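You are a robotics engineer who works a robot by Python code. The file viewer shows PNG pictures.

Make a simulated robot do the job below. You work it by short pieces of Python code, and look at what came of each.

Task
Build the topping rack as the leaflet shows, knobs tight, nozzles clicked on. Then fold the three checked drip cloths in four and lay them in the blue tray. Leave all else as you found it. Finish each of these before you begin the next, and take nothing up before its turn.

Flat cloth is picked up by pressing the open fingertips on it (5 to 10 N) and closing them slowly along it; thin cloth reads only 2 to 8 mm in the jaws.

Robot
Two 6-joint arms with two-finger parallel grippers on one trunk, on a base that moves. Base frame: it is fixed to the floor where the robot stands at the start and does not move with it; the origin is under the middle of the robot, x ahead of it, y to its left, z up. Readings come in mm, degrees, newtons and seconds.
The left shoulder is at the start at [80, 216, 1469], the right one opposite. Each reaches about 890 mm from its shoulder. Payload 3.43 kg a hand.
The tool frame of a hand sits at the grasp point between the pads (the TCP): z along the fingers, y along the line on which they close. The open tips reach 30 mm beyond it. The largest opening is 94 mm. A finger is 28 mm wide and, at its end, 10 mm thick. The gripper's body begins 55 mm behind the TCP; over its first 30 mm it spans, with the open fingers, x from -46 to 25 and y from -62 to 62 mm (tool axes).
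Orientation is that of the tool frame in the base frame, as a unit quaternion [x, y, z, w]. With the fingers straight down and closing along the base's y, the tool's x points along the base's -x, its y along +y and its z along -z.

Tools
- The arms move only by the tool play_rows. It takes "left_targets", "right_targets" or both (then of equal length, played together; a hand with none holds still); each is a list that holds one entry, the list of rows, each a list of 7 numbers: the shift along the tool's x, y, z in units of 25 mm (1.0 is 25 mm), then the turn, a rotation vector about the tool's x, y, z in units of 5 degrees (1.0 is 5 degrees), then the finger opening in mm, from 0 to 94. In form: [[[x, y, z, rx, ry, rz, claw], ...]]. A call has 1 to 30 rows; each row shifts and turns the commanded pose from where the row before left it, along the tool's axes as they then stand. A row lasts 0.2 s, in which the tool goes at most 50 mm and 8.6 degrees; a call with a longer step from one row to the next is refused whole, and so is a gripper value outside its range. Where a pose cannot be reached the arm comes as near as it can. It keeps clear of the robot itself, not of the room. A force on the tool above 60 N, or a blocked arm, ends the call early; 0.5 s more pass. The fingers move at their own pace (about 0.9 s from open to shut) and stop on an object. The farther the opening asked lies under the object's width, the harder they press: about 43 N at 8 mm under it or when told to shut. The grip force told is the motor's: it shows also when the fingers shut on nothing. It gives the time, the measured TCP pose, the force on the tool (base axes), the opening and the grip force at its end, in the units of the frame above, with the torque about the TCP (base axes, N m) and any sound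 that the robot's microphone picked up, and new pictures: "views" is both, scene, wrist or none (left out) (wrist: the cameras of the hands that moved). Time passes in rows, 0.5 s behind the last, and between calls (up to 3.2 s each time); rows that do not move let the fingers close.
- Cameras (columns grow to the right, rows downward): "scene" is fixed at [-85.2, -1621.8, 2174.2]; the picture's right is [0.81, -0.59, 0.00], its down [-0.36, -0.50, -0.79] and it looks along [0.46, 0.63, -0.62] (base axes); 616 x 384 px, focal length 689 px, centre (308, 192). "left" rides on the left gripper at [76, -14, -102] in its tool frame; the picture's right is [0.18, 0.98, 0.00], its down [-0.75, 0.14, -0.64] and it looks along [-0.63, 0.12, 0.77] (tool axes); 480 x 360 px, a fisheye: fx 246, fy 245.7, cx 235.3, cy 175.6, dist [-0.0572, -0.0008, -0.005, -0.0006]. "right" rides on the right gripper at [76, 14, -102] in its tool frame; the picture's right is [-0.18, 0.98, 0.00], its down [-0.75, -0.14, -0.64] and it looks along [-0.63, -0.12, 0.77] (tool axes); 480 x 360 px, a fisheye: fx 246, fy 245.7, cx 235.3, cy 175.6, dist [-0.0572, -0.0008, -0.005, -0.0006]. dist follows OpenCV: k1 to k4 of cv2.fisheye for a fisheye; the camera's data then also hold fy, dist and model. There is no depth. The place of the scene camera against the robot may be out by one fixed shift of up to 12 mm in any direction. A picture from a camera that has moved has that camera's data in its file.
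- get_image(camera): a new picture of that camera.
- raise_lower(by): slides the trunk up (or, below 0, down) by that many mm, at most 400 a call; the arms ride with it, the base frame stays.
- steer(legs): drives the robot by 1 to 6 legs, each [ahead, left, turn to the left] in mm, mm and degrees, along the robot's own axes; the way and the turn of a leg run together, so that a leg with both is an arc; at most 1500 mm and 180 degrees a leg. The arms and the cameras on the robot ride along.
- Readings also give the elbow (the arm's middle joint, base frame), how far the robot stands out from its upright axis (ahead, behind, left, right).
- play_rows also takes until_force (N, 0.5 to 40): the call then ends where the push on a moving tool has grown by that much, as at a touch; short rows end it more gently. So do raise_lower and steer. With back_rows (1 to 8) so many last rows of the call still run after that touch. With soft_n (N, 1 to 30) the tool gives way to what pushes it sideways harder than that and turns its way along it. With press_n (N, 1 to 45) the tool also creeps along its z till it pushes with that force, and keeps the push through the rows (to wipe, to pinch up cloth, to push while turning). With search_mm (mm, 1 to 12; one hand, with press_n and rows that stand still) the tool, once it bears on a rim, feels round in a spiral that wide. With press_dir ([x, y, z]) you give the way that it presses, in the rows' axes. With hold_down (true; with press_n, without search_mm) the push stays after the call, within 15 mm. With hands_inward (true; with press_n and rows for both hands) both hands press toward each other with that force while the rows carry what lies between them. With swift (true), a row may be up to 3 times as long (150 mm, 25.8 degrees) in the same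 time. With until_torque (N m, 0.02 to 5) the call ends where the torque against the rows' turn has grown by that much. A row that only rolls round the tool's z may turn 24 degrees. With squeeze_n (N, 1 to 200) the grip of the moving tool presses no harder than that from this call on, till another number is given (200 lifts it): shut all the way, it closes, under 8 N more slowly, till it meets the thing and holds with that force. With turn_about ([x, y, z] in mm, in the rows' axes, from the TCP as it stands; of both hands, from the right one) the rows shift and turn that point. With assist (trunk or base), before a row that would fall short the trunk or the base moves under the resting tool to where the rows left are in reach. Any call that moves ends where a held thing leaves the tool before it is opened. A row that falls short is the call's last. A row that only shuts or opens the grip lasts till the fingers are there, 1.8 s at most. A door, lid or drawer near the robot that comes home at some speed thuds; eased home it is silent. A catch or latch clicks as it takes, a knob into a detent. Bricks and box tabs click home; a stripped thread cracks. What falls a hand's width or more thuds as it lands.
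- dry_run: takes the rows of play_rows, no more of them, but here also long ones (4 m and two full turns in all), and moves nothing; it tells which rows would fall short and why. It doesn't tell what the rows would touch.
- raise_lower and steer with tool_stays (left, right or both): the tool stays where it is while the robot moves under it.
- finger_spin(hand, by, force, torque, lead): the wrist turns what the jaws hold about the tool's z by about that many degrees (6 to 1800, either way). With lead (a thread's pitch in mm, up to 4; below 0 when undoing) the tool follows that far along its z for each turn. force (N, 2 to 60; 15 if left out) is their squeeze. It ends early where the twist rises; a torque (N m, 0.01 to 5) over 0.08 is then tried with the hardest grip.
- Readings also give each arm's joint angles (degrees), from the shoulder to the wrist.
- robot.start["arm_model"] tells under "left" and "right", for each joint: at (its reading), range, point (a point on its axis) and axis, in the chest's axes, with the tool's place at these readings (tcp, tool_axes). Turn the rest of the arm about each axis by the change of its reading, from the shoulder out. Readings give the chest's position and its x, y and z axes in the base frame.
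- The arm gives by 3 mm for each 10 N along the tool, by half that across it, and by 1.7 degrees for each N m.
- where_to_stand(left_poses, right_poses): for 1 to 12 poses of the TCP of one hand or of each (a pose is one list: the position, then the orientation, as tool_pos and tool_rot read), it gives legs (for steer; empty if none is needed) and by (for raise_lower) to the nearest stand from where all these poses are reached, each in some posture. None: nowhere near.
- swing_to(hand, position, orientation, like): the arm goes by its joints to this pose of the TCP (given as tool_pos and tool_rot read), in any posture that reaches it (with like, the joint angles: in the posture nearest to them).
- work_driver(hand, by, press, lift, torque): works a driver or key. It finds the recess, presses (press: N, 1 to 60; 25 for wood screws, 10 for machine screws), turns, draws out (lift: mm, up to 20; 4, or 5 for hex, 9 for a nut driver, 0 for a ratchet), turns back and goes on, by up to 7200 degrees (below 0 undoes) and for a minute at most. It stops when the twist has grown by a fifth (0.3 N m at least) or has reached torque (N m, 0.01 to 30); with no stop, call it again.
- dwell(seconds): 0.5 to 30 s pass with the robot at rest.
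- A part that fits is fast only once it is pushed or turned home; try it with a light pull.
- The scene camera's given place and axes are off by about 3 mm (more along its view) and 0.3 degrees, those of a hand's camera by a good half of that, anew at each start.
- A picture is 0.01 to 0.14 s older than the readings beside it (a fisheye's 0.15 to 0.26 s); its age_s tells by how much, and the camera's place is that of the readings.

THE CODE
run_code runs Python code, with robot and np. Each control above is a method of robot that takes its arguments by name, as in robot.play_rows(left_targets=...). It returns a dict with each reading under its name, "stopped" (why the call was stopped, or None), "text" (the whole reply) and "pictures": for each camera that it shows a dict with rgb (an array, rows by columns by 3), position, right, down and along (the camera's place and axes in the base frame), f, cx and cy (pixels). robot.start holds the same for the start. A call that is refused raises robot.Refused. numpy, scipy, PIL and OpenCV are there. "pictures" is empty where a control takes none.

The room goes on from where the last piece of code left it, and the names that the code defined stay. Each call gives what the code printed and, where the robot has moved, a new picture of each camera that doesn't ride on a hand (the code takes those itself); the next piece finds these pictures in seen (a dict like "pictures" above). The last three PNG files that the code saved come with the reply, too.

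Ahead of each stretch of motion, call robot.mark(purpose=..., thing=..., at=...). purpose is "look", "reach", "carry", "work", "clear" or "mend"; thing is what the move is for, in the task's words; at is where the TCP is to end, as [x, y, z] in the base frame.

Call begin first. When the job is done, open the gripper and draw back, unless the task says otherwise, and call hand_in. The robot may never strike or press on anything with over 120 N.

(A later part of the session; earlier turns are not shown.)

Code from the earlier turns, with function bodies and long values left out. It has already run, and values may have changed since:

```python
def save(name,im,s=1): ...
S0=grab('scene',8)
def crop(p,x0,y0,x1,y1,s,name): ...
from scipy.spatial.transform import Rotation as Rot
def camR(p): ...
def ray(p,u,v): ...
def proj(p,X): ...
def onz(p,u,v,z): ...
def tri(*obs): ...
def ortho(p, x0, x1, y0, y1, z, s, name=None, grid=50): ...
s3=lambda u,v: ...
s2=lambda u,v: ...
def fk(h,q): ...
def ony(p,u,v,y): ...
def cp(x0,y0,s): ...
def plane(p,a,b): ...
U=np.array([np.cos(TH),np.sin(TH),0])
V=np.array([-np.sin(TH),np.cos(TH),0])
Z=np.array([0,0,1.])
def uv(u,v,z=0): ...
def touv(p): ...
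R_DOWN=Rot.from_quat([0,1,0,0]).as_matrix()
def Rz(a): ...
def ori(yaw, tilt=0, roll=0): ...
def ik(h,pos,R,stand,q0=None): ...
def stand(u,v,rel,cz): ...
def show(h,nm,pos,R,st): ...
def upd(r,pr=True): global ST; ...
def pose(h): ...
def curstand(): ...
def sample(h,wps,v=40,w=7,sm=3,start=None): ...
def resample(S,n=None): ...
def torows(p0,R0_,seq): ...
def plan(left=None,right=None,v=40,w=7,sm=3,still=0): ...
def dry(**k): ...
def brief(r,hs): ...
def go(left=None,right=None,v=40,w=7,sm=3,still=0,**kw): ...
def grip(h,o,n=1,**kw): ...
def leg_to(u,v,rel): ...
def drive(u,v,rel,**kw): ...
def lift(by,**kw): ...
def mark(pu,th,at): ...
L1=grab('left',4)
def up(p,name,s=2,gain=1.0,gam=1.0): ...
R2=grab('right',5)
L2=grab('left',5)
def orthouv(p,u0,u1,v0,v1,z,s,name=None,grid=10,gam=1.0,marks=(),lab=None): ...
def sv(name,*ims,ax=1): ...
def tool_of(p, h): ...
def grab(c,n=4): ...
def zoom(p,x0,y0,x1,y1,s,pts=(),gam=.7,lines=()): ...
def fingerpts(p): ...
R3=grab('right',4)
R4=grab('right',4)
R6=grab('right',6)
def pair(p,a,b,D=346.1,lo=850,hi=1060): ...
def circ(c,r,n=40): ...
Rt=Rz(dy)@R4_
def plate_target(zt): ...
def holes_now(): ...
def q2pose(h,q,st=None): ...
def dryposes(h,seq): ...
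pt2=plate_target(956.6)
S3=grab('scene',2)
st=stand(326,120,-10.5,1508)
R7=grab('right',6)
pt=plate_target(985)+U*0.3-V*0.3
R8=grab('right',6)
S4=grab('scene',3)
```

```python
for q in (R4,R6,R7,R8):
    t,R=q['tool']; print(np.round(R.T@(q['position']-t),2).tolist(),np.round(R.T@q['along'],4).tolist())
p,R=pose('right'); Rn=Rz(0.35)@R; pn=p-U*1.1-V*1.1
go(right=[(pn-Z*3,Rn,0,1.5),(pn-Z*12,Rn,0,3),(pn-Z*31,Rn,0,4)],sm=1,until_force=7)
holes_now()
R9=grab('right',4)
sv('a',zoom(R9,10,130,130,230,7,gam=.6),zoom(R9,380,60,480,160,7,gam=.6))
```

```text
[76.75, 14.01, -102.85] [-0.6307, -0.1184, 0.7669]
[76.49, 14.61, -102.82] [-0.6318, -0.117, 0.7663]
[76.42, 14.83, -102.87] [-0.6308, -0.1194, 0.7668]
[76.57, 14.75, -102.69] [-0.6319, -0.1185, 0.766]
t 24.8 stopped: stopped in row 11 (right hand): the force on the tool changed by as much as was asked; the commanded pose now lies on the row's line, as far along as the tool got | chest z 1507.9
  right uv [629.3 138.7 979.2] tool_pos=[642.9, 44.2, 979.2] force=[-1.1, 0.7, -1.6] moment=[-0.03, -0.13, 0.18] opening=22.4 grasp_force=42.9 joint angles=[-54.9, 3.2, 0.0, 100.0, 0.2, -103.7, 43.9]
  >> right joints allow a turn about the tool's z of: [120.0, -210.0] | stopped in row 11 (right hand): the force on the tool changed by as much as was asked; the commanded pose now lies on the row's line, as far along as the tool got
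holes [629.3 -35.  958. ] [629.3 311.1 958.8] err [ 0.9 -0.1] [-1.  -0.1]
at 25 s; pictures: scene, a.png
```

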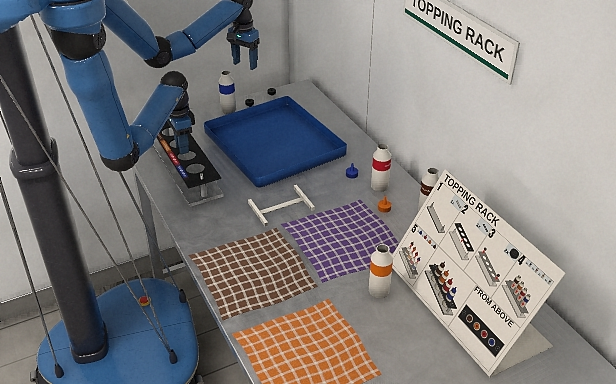

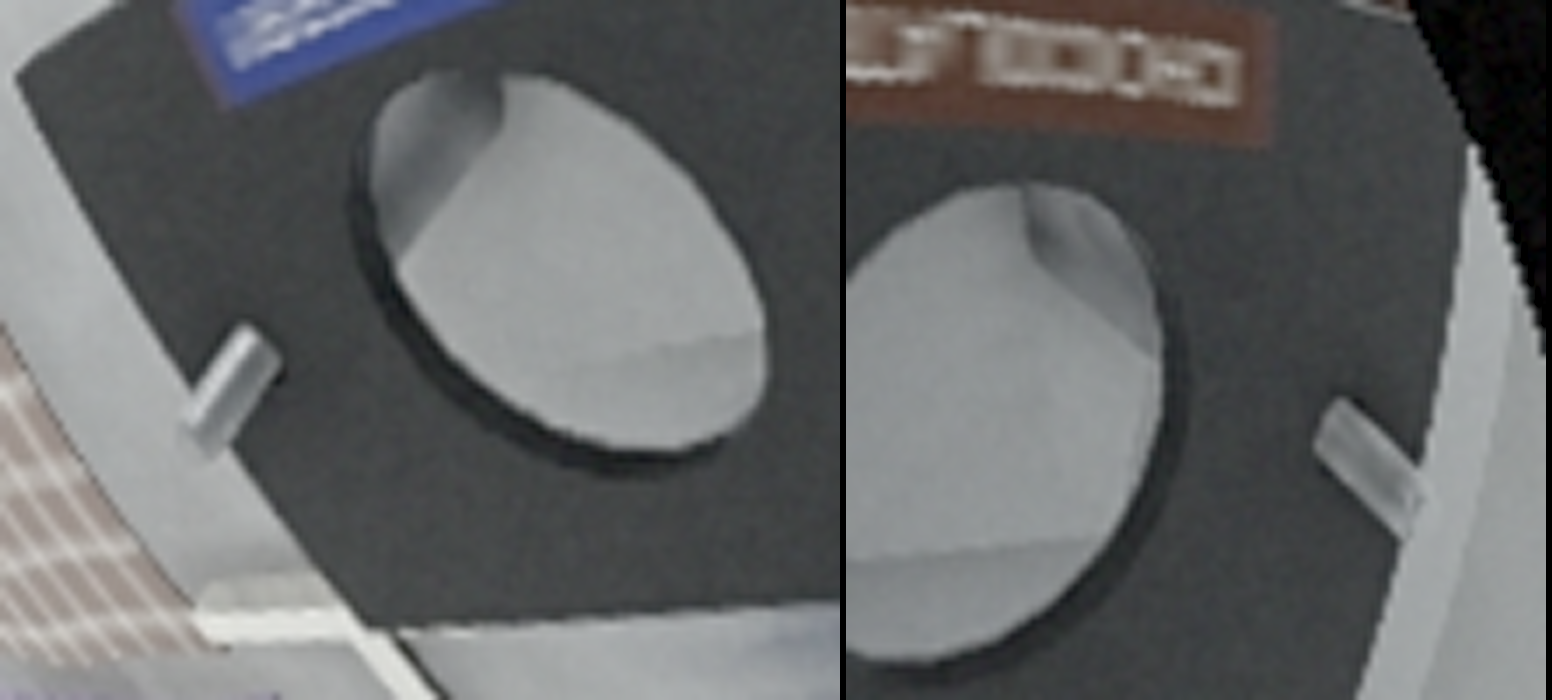

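```python
p,R=pose('right')
rest=uv(620,-260,1030)
mark('clear','holed plate of the topping rack',rest)
grip('right',46)
kw=dict(right=[(p+Z*45,None,50,20),(uv(640,20,1030),ori(-8.5),70),(rest,ori(-8.5),70)])
dry(**kw)
```

```text
t 25.5 stopped: None | chest z 1508.0
  right uv [628.  138.4 978.9] tool_pos=[641.6, 44.0, 978.9] force=[-1.0, 0.4, 0.4] moment=[0.04, -0.08, 0.12] opening=46.4 grasp_force=0.0 joint angles=[-54.9, 3.0, 0.0, 100.1, 0.2, -103.6, 43.9]
  >> right joints allow a turn about the tool's z of: [120.0, -210.0]
rows 15
every row is in reach
at 26 s; pictures: scene
```

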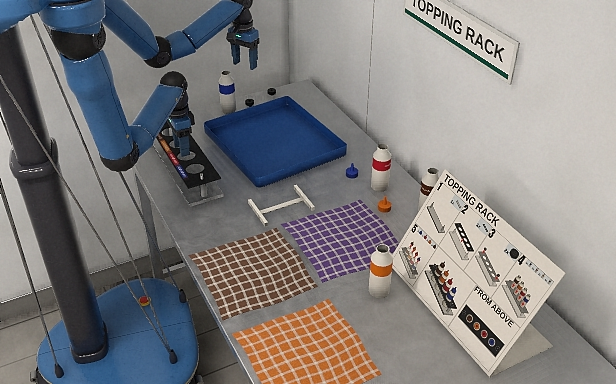

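```python
R10=grab('right',4)
go(**kw)
R11=grab('right',4); L3=grab('left',6)
sv('a',orthouv(R10,560,690,-70,345,957,4,lab=20,gam=.6))
k=cp(120,80,6)
for nm,a,b,c in (('K1',(772,147),(1085,257),(897,245)),('K2',(596,505),(1072,377),(1030,180))):
    X,e=tri((L2,*k(*a)),(L1,*cp(0,0,2.5)(*b))); print(nm,touv(X),e)
sv('b',*[orthouv(p,850,1100,300,460,899,3.2,lab=20,gam=.7) for p in (L2,L3,L1)])
sv('c',zoom(L1,405,80,450,170,10,gam=.5),zoom(S3,235,80,290,115,16,gam=.5))
```

```text
t 29.7 stopped: None | chest z 1508.0
  right uv [ 620.6 -260.3 1030.8] tool_pos=[575.3, -349.2, 1030.8] force=[0.2, 1.0, 0.5] moment=[-0.16, 0.13, -0.14] opening=69.4 grasp_force=0.0 joint angles=[17.2, -7.6, 0.0, 121.0, -0.3, -113.3, -28.4]
  >> right joints allow a turn about the tool's z of: [200.0, -140.0]
K1 [968.3 397.8 896.9] [[0.8, -0.8], [-0.1, 0.6]]
K2 [1070.7  430.3  897.6] [[1.0, -1.1], [-0.1, 0.9]]
at 30 s; pictures: scene, a.png, b.png, c.png
```

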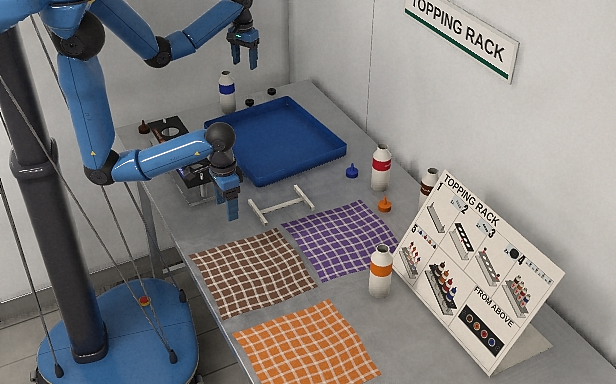

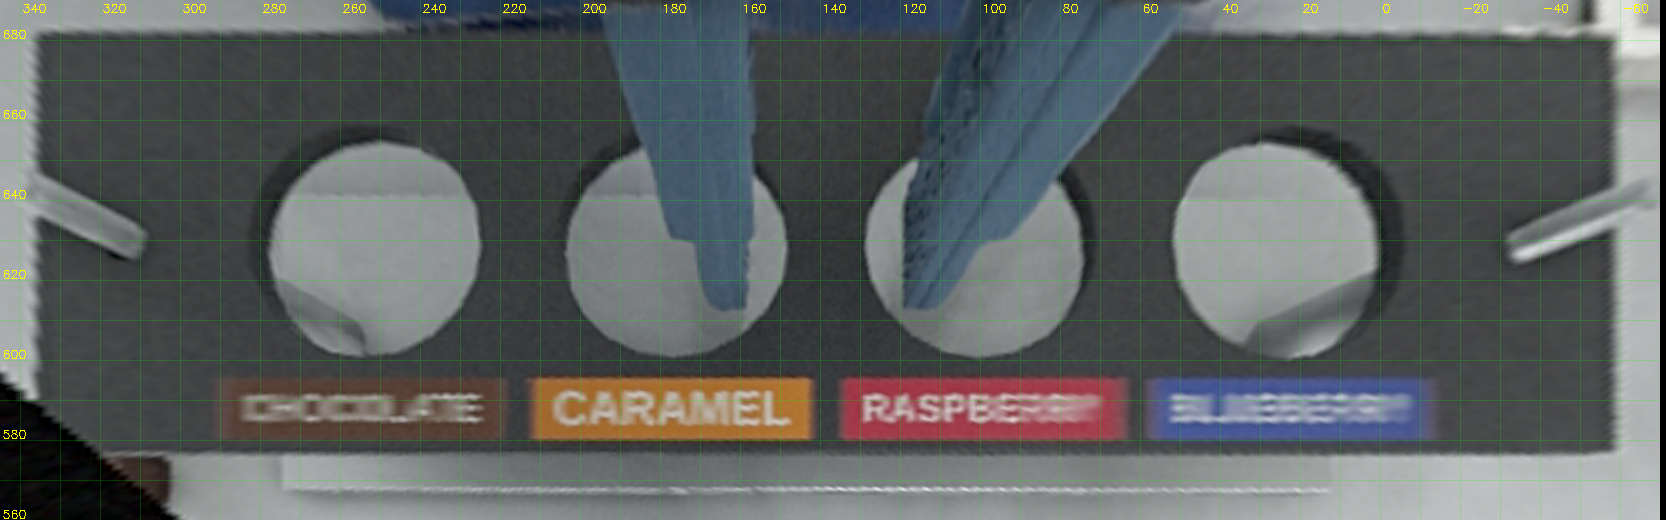

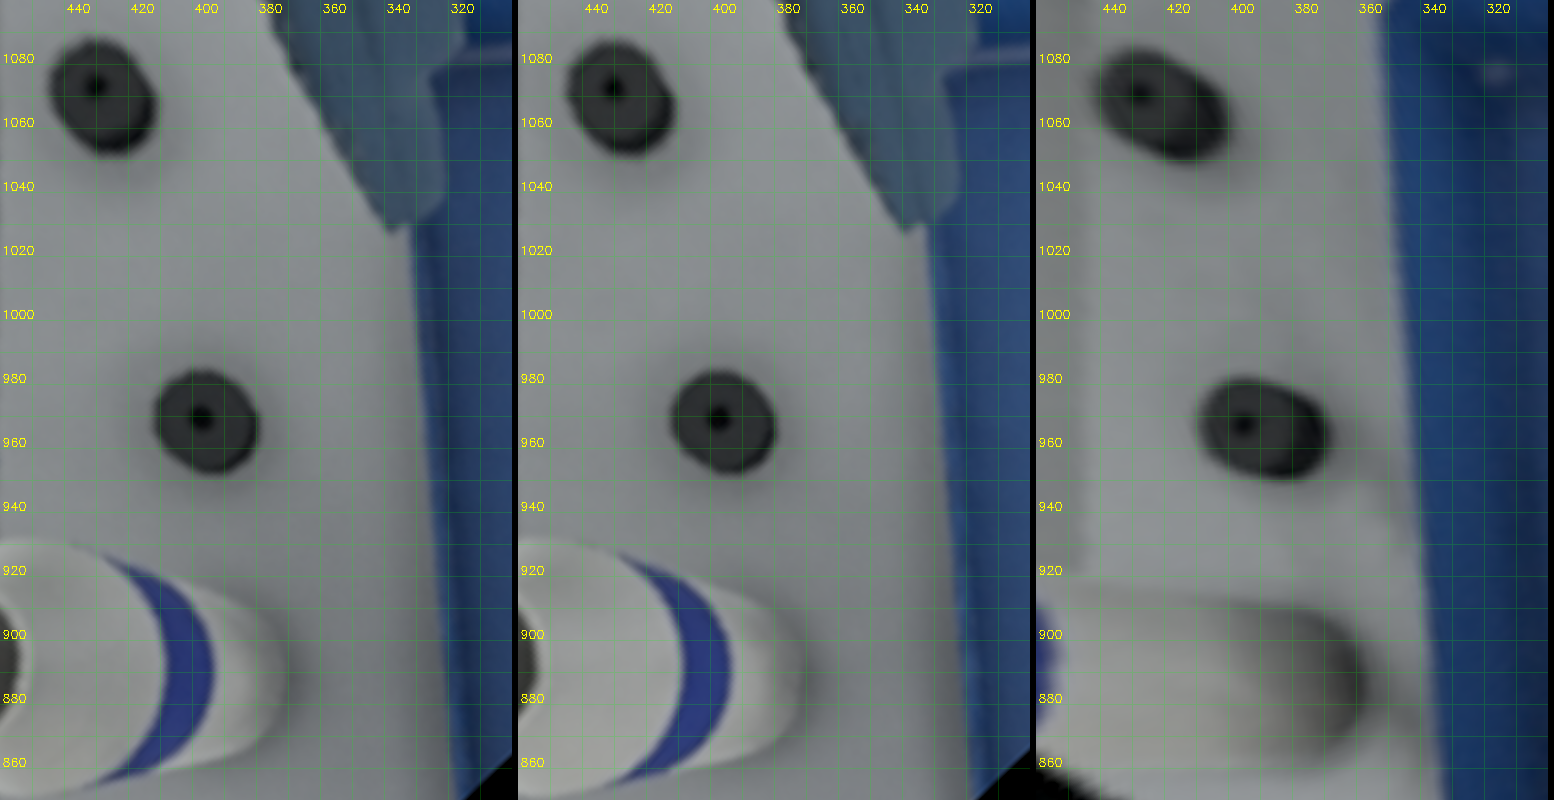

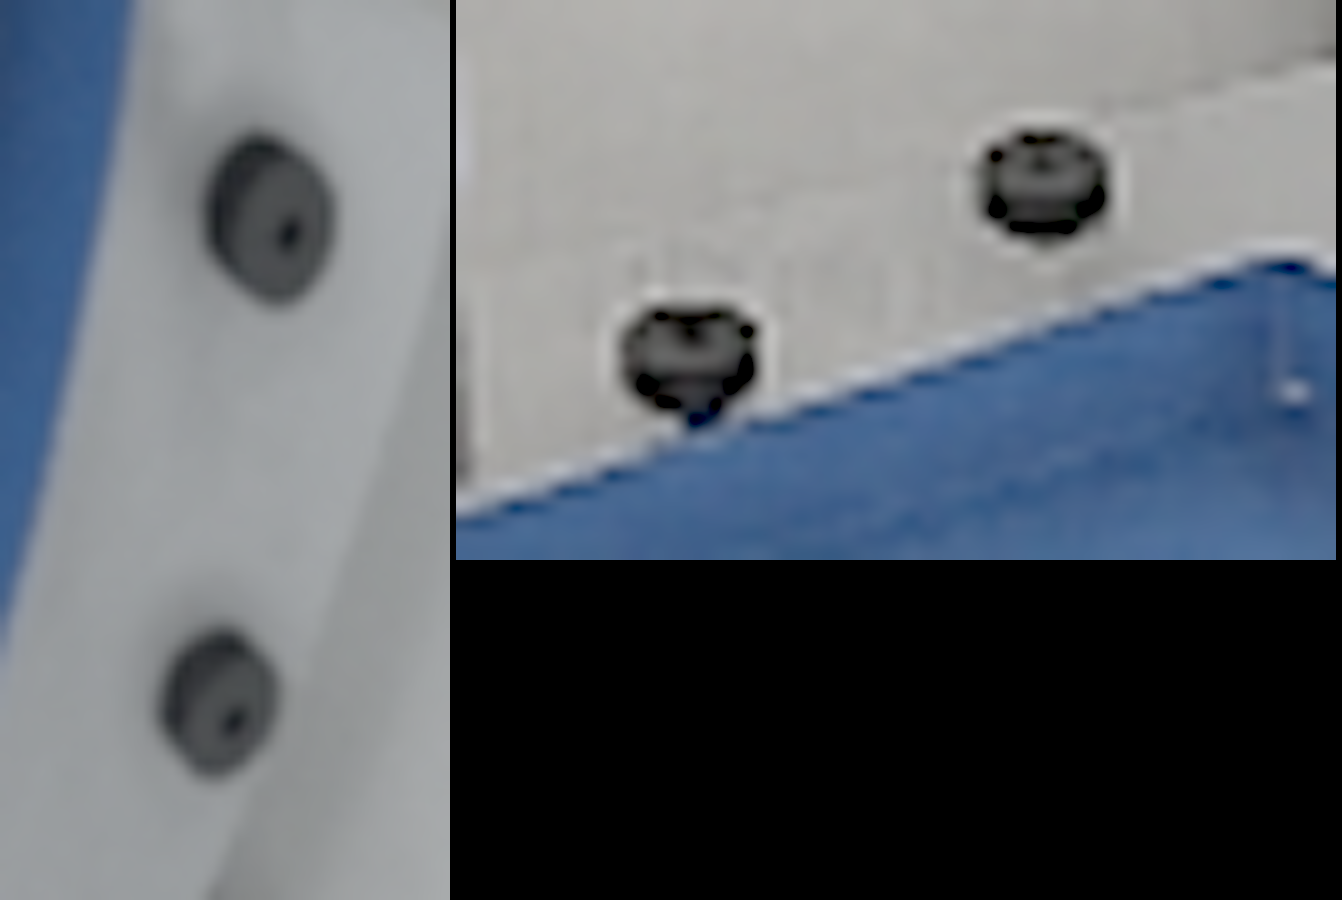

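```python
z25=cp(0,0,2.5)
X,e=tri((L2,*z25(820,262)),(S0,*s3(677,217))); print('blue top',touv(X),e)
for nm,a in (('purple c',[(R2,*s3(635,485)),(R3,*s3(630,635))]),('purple far',[(R2,*s3(1273,416)),(R3,*s3(1350,527)),(L1,*z25(166,350))]),('brown c',[(R2,*s3(131,573)),(R3,*s3(93,668))])):
    X,e=tri(*a); print(nm,touv(X),e)
K1=np.array([968.4,397.2]); RK=ori(26.5)
kw=dict(left=[(uv(*K1,1065),RK,54,30),(uv(*K1,960),RK,50,30)])
dry(**kw)
mark('reach','first knob',uv(*K1,915.5))
go(**kw)
L4=grab('left',6)
sv('a',zoom(L4,0,0,480,300,3))
sv('b',*[orthouv(p,935,1000,365,430,897,8,lab=10,gam=.6,marks=[(*K1,15)]) for p in (L3,L4,L1)])
```

```text
blue top [ 888.5  401.3 1029.6] [[-0.1, 0.1], [-0.8, -0.1]]
purple c [ 780.1 -250.6  884.8] [[-0.2, -0.1], [0.2, 0.1]]
purple far [1038.6 -254.4  887.6] [[-0.4, -0.9], [-0.1, 0.3], [-0.3, 0.6]]
brown c [ 496.4 -251.3  882. ] [[0.1, 0.1], [-0.1, -0.1]]
rows 8
every row is in reach
t 31.8 stopped: None | chest z 1508.0
  left uv [968.6 397.1 959.6] tool_pos=[1016.7, 249.6, 959.6] force=[-1.5, 1.6, 1.3] moment=[-0.34, -0.5, 0.01] opening=52.0 grasp_force=0.1 joint angles=[21.1, 31.0, 0.0, 56.3, 0.0, -87.2, 24.7]
  >> left joints allow a turn about the tool's z of: [190.0, -140.0]
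at 32 s; pictures: scene, a.png, b.png
```

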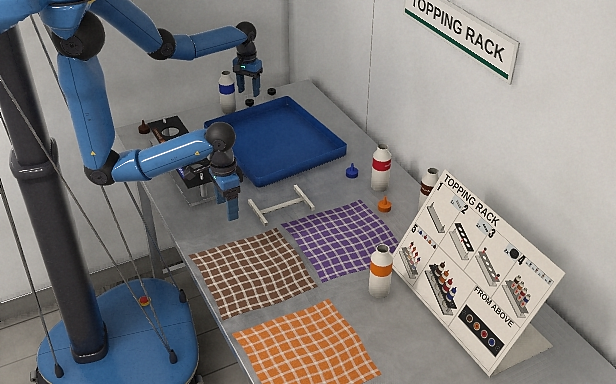

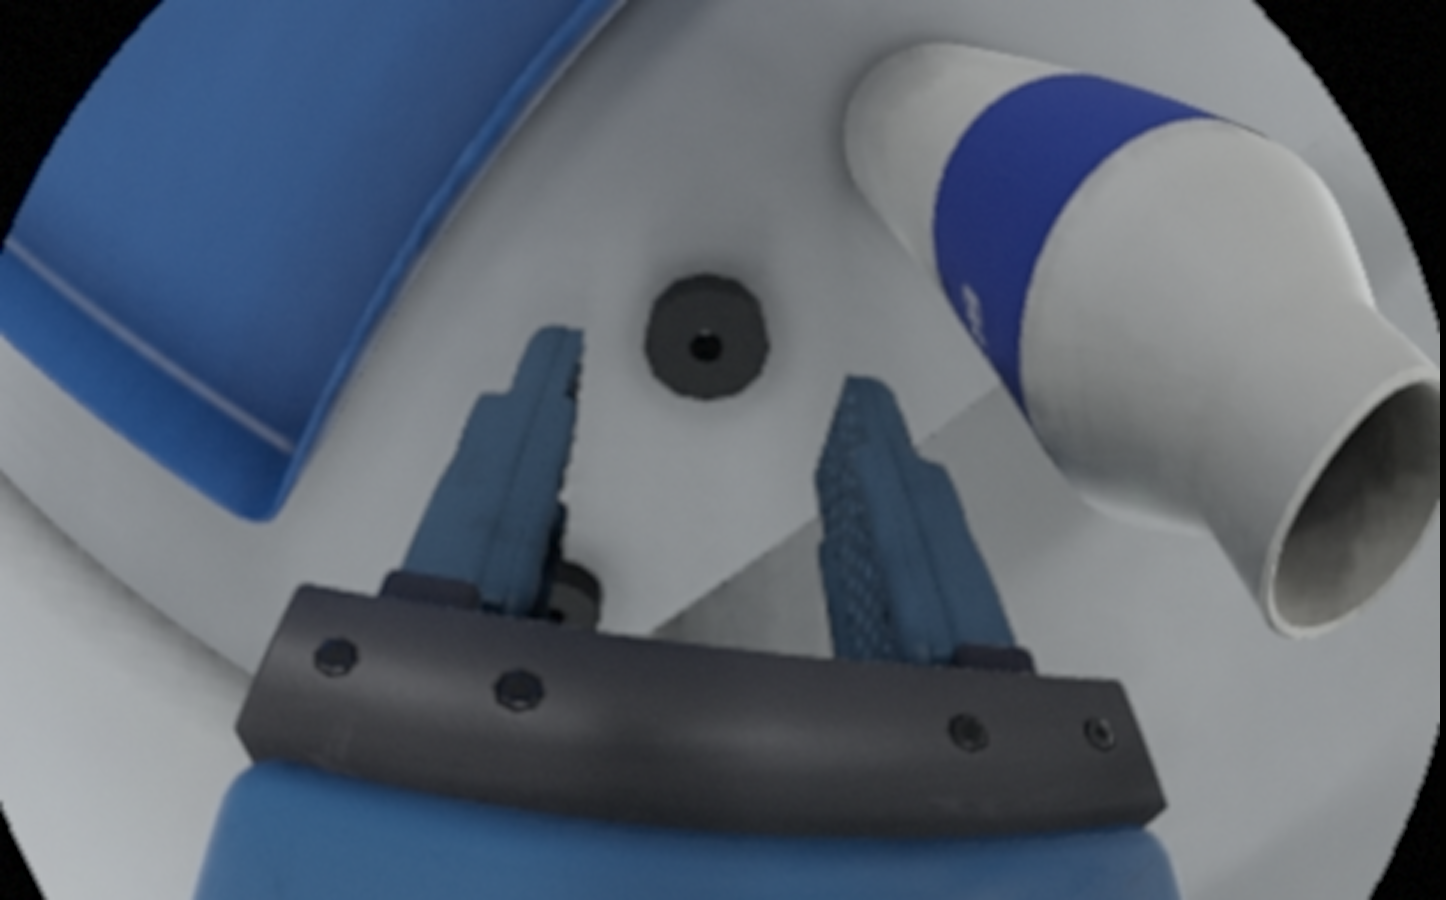

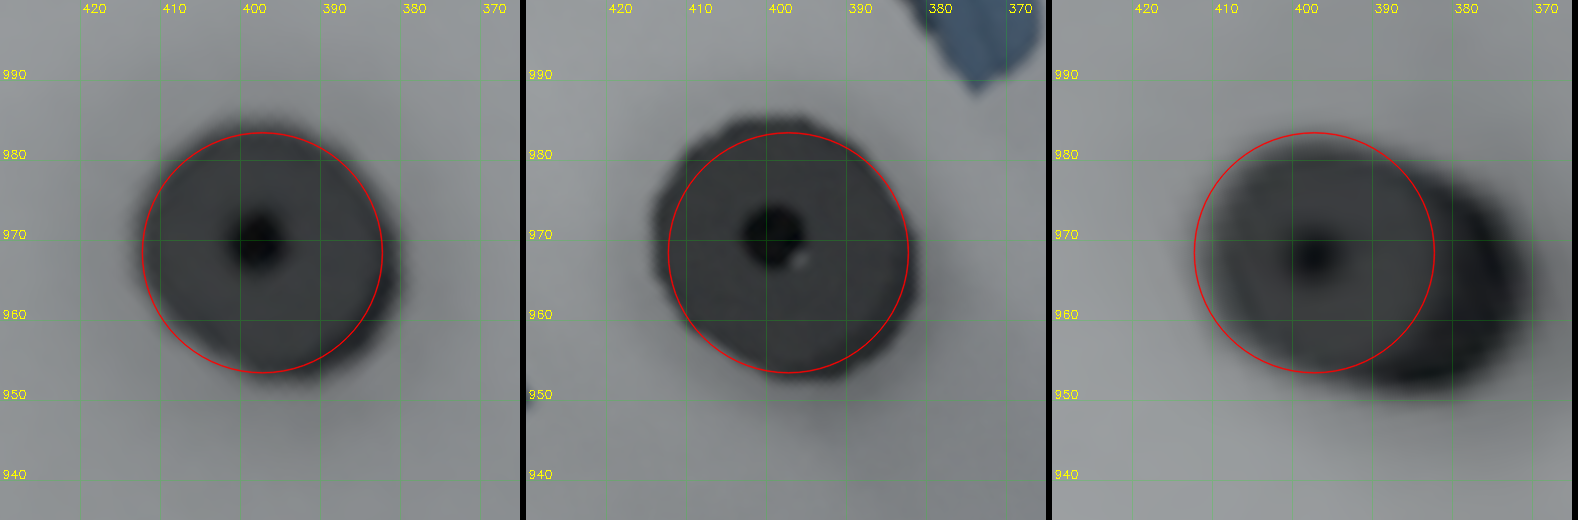

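```python
K1=np.array([969.5,398.2])
go(left=[(uv(*K1,940),RK,44,5),(uv(*K1,915.5),RK,44,5)],sm=1,until_force=7)
L5=grab('left',6)
sv('a',zoom(L5,0,0,480,300,3))
sv('b',*[orthouv(p,935,1000,365,430,897,8,lab=10,gam=.6,marks=[(*touv(pose('left')[0])[:2],15)]) for p in (L3,L4,L5)])
```

```text
t 34.0 stopped: None | chest z 1508.0
  left uv [969.5 398.5 916.1] tool_pos=[1017.8, 250.8, 916.1] force=[0.5, 0.9, 1.4] moment=[-0.24, -0.03, -0.02] opening=45.0 grasp_force=0.1 joint angles=[21.2, 34.1, 0.0, 43.0, -0.1, -77.0, 24.6]
  >> left joints allow a turn about the tool's z of: [190.0, -140.0]
at 34 s; pictures: scene, a.png, b.png
```

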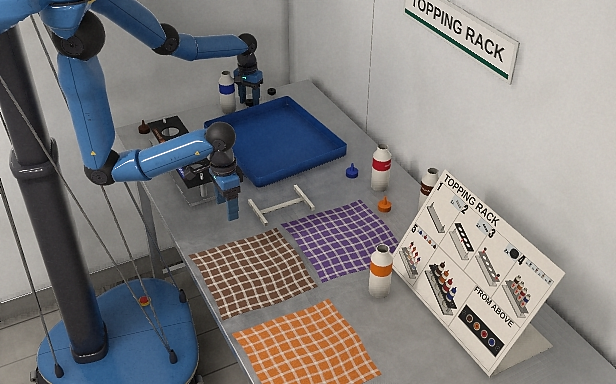

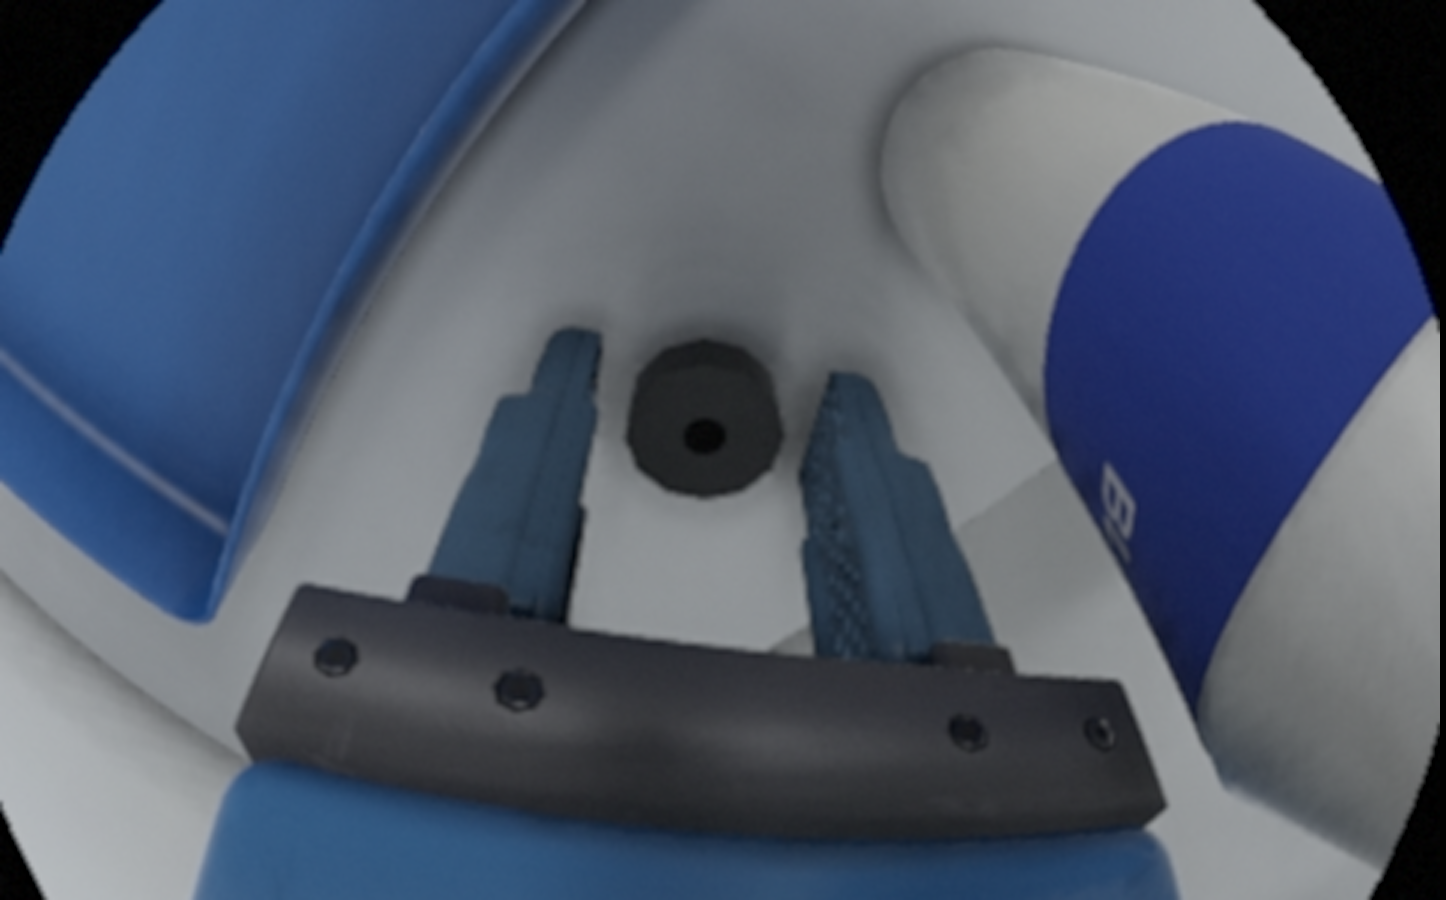

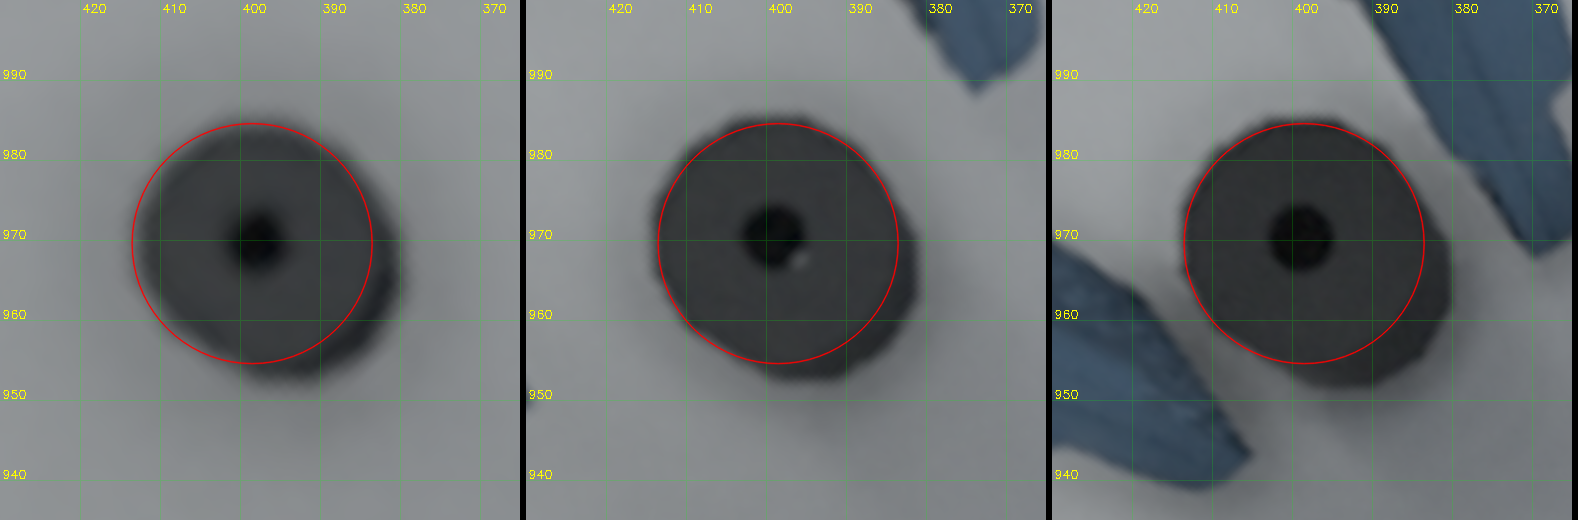

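```python
grip('left',0)
L6=grab('left',6)
SL=np.array([629.6,311.3]); SR=np.array([629.0,-35.0])
p,R=pose('left')
hv=uv(*SL,1020)-RK[:,0]*20
kw=dict(left=[(p+Z*135,RK,0,30),(uv(925,320,1055),RK,0),(uv(780,318,1035),RK,0),(hv,RK,0)])
dry(**kw)
sv('a',zoom(L6,160,80,320,220,6,gam=.5))
```

```text
t 35.3 stopped: None | chest z 1508.0
  left uv [969.7 398.2 915.8] tool_pos=[1017.9, 250.5, 915.8] force=[-1.8, 0.7, 1.7] moment=[-0.24, -0.4, -0.11] opening=30.2 grasp_force=42.9 joint angles=[21.2, 34.1, 0.0, 42.9, -0.1, -76.9, 25.0]
  >> left joints allow a turn about the tool's z of: [190.0, -140.0]
rows 16
every row is in reach
at 35 s; pictures: scene, a.png
```

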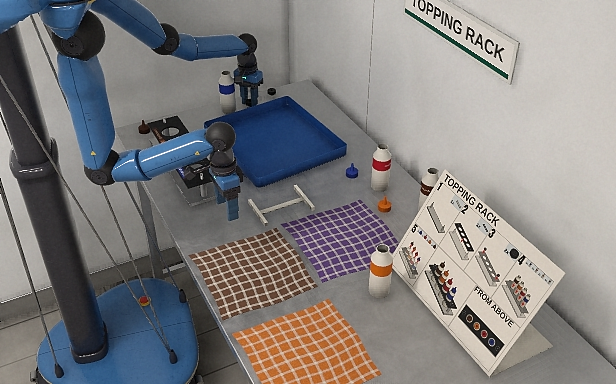

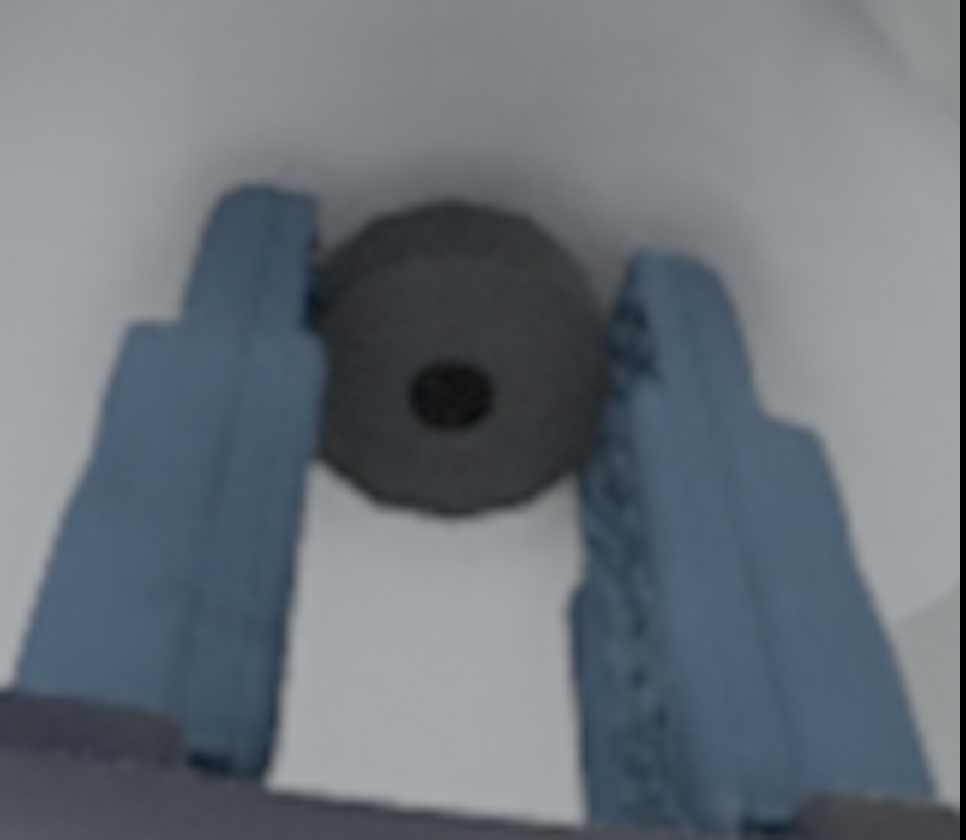

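```python
mark('carry','first knob',uv(*SL,1004))
go(**kw)
L7=grab('left',6)
sv('a',zoom(L7,0,0,480,260,3,gam=.6))
sv('b',zoom(L7,190,70,290,180,8,gam=.6,lines=[circ(uv(*SL,z),4) for z in (957,975.3)]))
```

```text
t 39.0 stopped: None | chest z 1508.0
  left uv [ 645.5  323.4 1021.4] tool_pos=[686.2, 224.4, 1021.4] force=[0.0, -0.3, 0.5] moment=[0.05, -0.17, -0.1] opening=30.2 grasp_force=43.0 joint angles=[16.7, -23.2, 0.0, 131.8, 0.0, -108.7, 29.3]
  >> left joints allow a turn about the tool's z of: [200.0, -140.0]
at 39 s; pictures: scene, a.png, b.png
```

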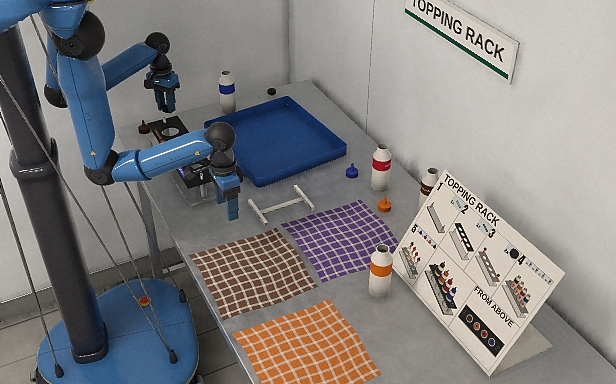

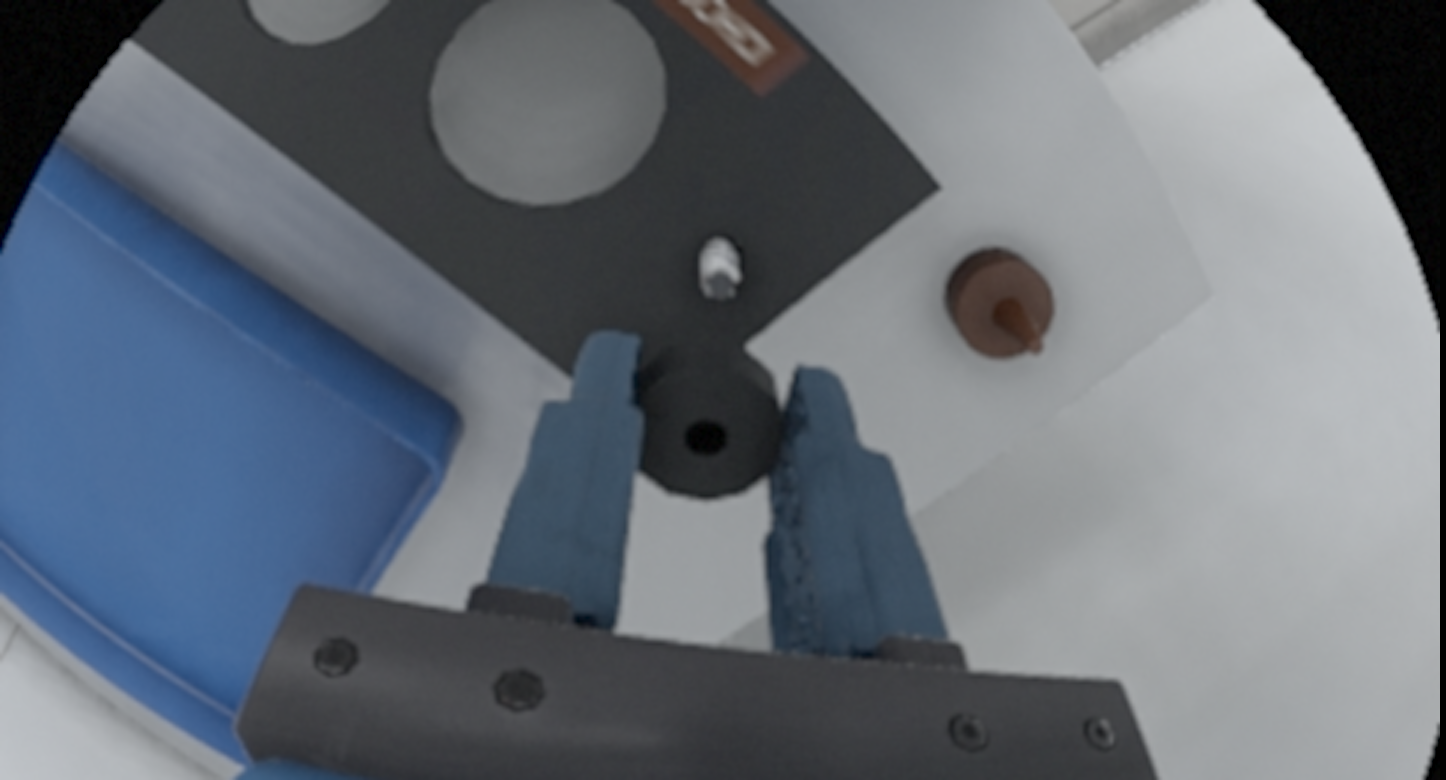

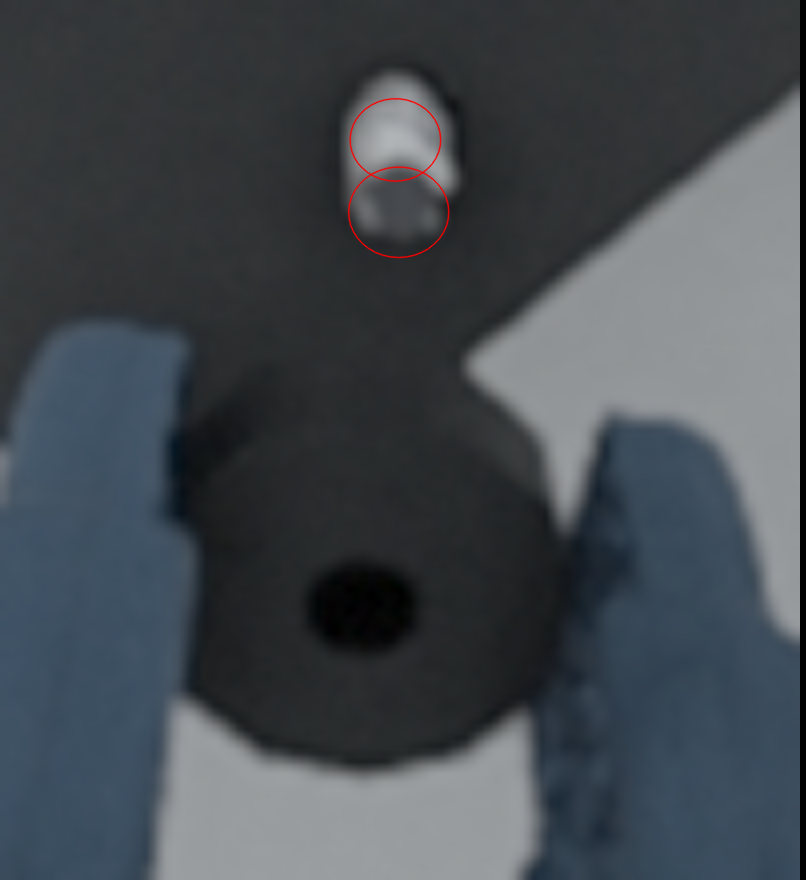

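```python
c=cp(190,70,8)
def intool(p,px,zt):
    t,R=p['tool']; o=R.T@(np.asarray(p['position'])-t); d=R.T@ray(p,*px); return o+d*(zt-o[2])/d[2]
KT=intool(L7,c(362,607),18.8); print('knob in tool',KT.round(2).tolist())
for z in (956,957,958): print('base',touv(onz(L7,*c(399,117),z)))
for z in (975,976,977,978): print('tip',touv(onz(L7,*c(399,206),z)))
print(Rot.from_matrix(L7['tool'][1]@R_DOWN.T).as_euler('ZYX',degrees=True).round(2).tolist(),Rot.from_matrix(L6['tool'][1]@R_DOWN.T).as_euler('ZYX',degrees=True).round(2).tolist())
sv('a',orthouv(L7,570,700,200,350,957,7,gam=.5,marks=[(*SL,4),(629.5,250.8,28)]))
```

```text
knob in tool [-0.76, 0.09, 18.8]
base [628.  310.2 956. ]
base [627.8 310.  957. ]
base [627.6 309.7 958. ]
tip [629.3 311.  975. ]
tip [629.  310.7 976. ]
tip [628.8 310.5 977. ]
tip [628.5 310.2 978. ]
[26.49, 0.09, 0.14] [26.71, -0.11, -0.03]
at 39 s; pictures: a.png
```

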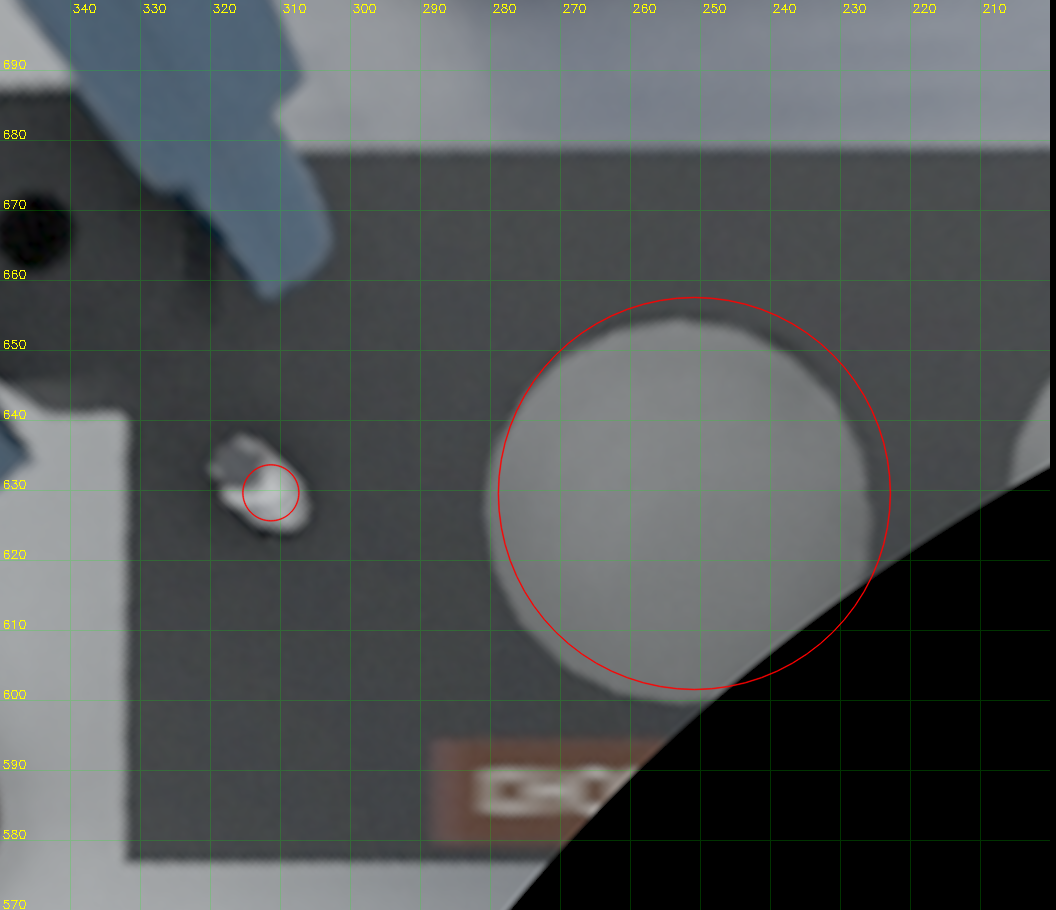

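```python
SL=np.array([628.0,310.1])
def knob_tcp(S,z,R): return uv(*S,z)-R@np.array([KT[0],KT[1],0])
def knob_err(S):
    t,R=pose('left'); print('knob bottom',touv(t+R@np.array([KT[0],KT[1],31])),'err',(touv(t+R@np.array([KT[0],KT[1],31]))[:2]-S).round(2).tolist())
go(left=[(knob_tcp(SL,1013,RK),RK,0,8)],still=1)
knob_err(SL)
```

```text
t 40.8 stopped: None | chest z 1508.0
  left uv [ 627.5  309.6 1012.7] tool_pos=[666.4, 213.4, 1012.7] force=[1.4, 2.1, 1.8] moment=[-0.27, 0.11, -0.06] opening=30.2 grasp_force=43.0 joint angles=[13.0, -26.8, 0.0, 132.4, 0.0, -105.8, 33.0]
  >> left joints allow a turn about the tool's z of: [200.0, -140.0]
knob bottom [628.  310.1 981.7] err [0.03, 0.0]
at 41 s; pictures: scene
```

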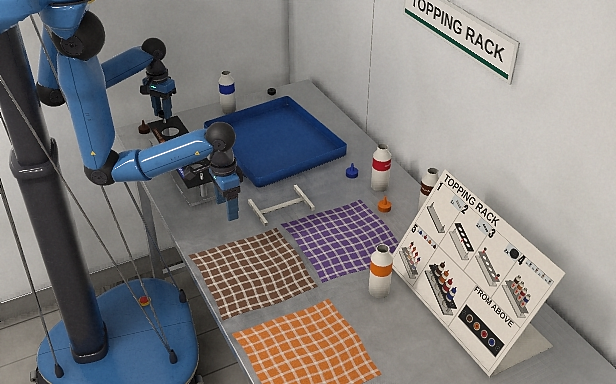

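```python
p,R=pose('left')
go(left=[(p-Z*24,None,0,2)],sm=1,until_force=6)
knob_err(SL)
L8=grab('left',4)
sv('b',zoom(L8,190,70,290,180,8,gam=.6))
```

```text
t 42.1 stopped: stopped in row 4 (left hand): the force on the tool changed by as much as was asked; the commanded pose now lies on the row's line, as far along as the tool got | chest z 1507.9
  left uv [ 627.8  309.5 1009.8] tool_pos=[666.7, 213.3, 1009.8] force=[-1.0, 1.7, 2.3] moment=[-0.29, -0.22, 0.06] opening=30.2 grasp_force=42.8 joint angles=[13.0, -26.8, 0.0, 131.9, 0.0, -105.2, 33.0]
  >> left joints allow a turn about the tool's z of: [200.0, -140.0] | stopped in row 4 (left hand): the force on the tool changed by as much as was asked; the commanded pose now lies on the row's line, as far along as the tool got
knob bottom [628.3 310.  978.8] err [0.34, -0.05]
at 42 s; pictures: scene, b.png
```

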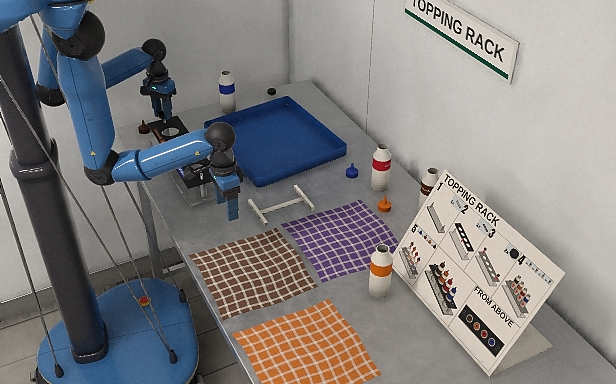

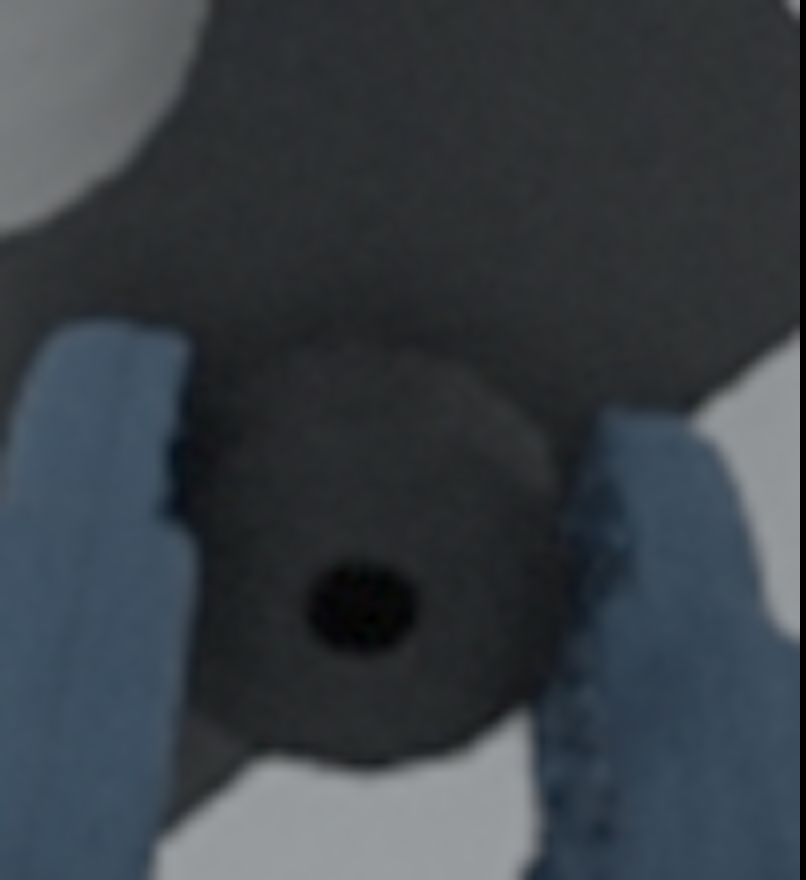

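```python
mark('work','first knob',knob_tcp(SL,988,RK))
grip('left',0,n=3,press_n=8,search_mm=2)
knob_err(SL)
L8=grab('left',4)
sv('b',zoom(L8,190,70,290,180,8,gam=.6))
```

```text
t 46.7 stopped: stopped in row 3 (left hand): it sank and bears again, or is held from two sides; the commanded pose is now the measured one | chest z 1507.9
  left uv [629.1 310.7 995.5] tool_pos=[668.1, 214.3, 995.5] force=[-0.3, -0.4, -0.5] moment=[-0.29, 0.0, 0.0] opening=30.1 grasp_force=43.2 joint angles=[13.4, -26.9, 0.0, 129.4, -0.1, -102.5, 32.4]
  >> left joints allow a turn about the tool's z of: [200.0, -140.0] | the left tool went since the first touch: [1.5, 1.1, -14.3] | stopped in row 3 (left hand): it sank and bears again, or is held from two sides; the commanded pose is now the measured one
knob bottom [629.6 311.3 964.5] err [1.64, 1.17]
at 47 s; pictures: scene, b.png
```

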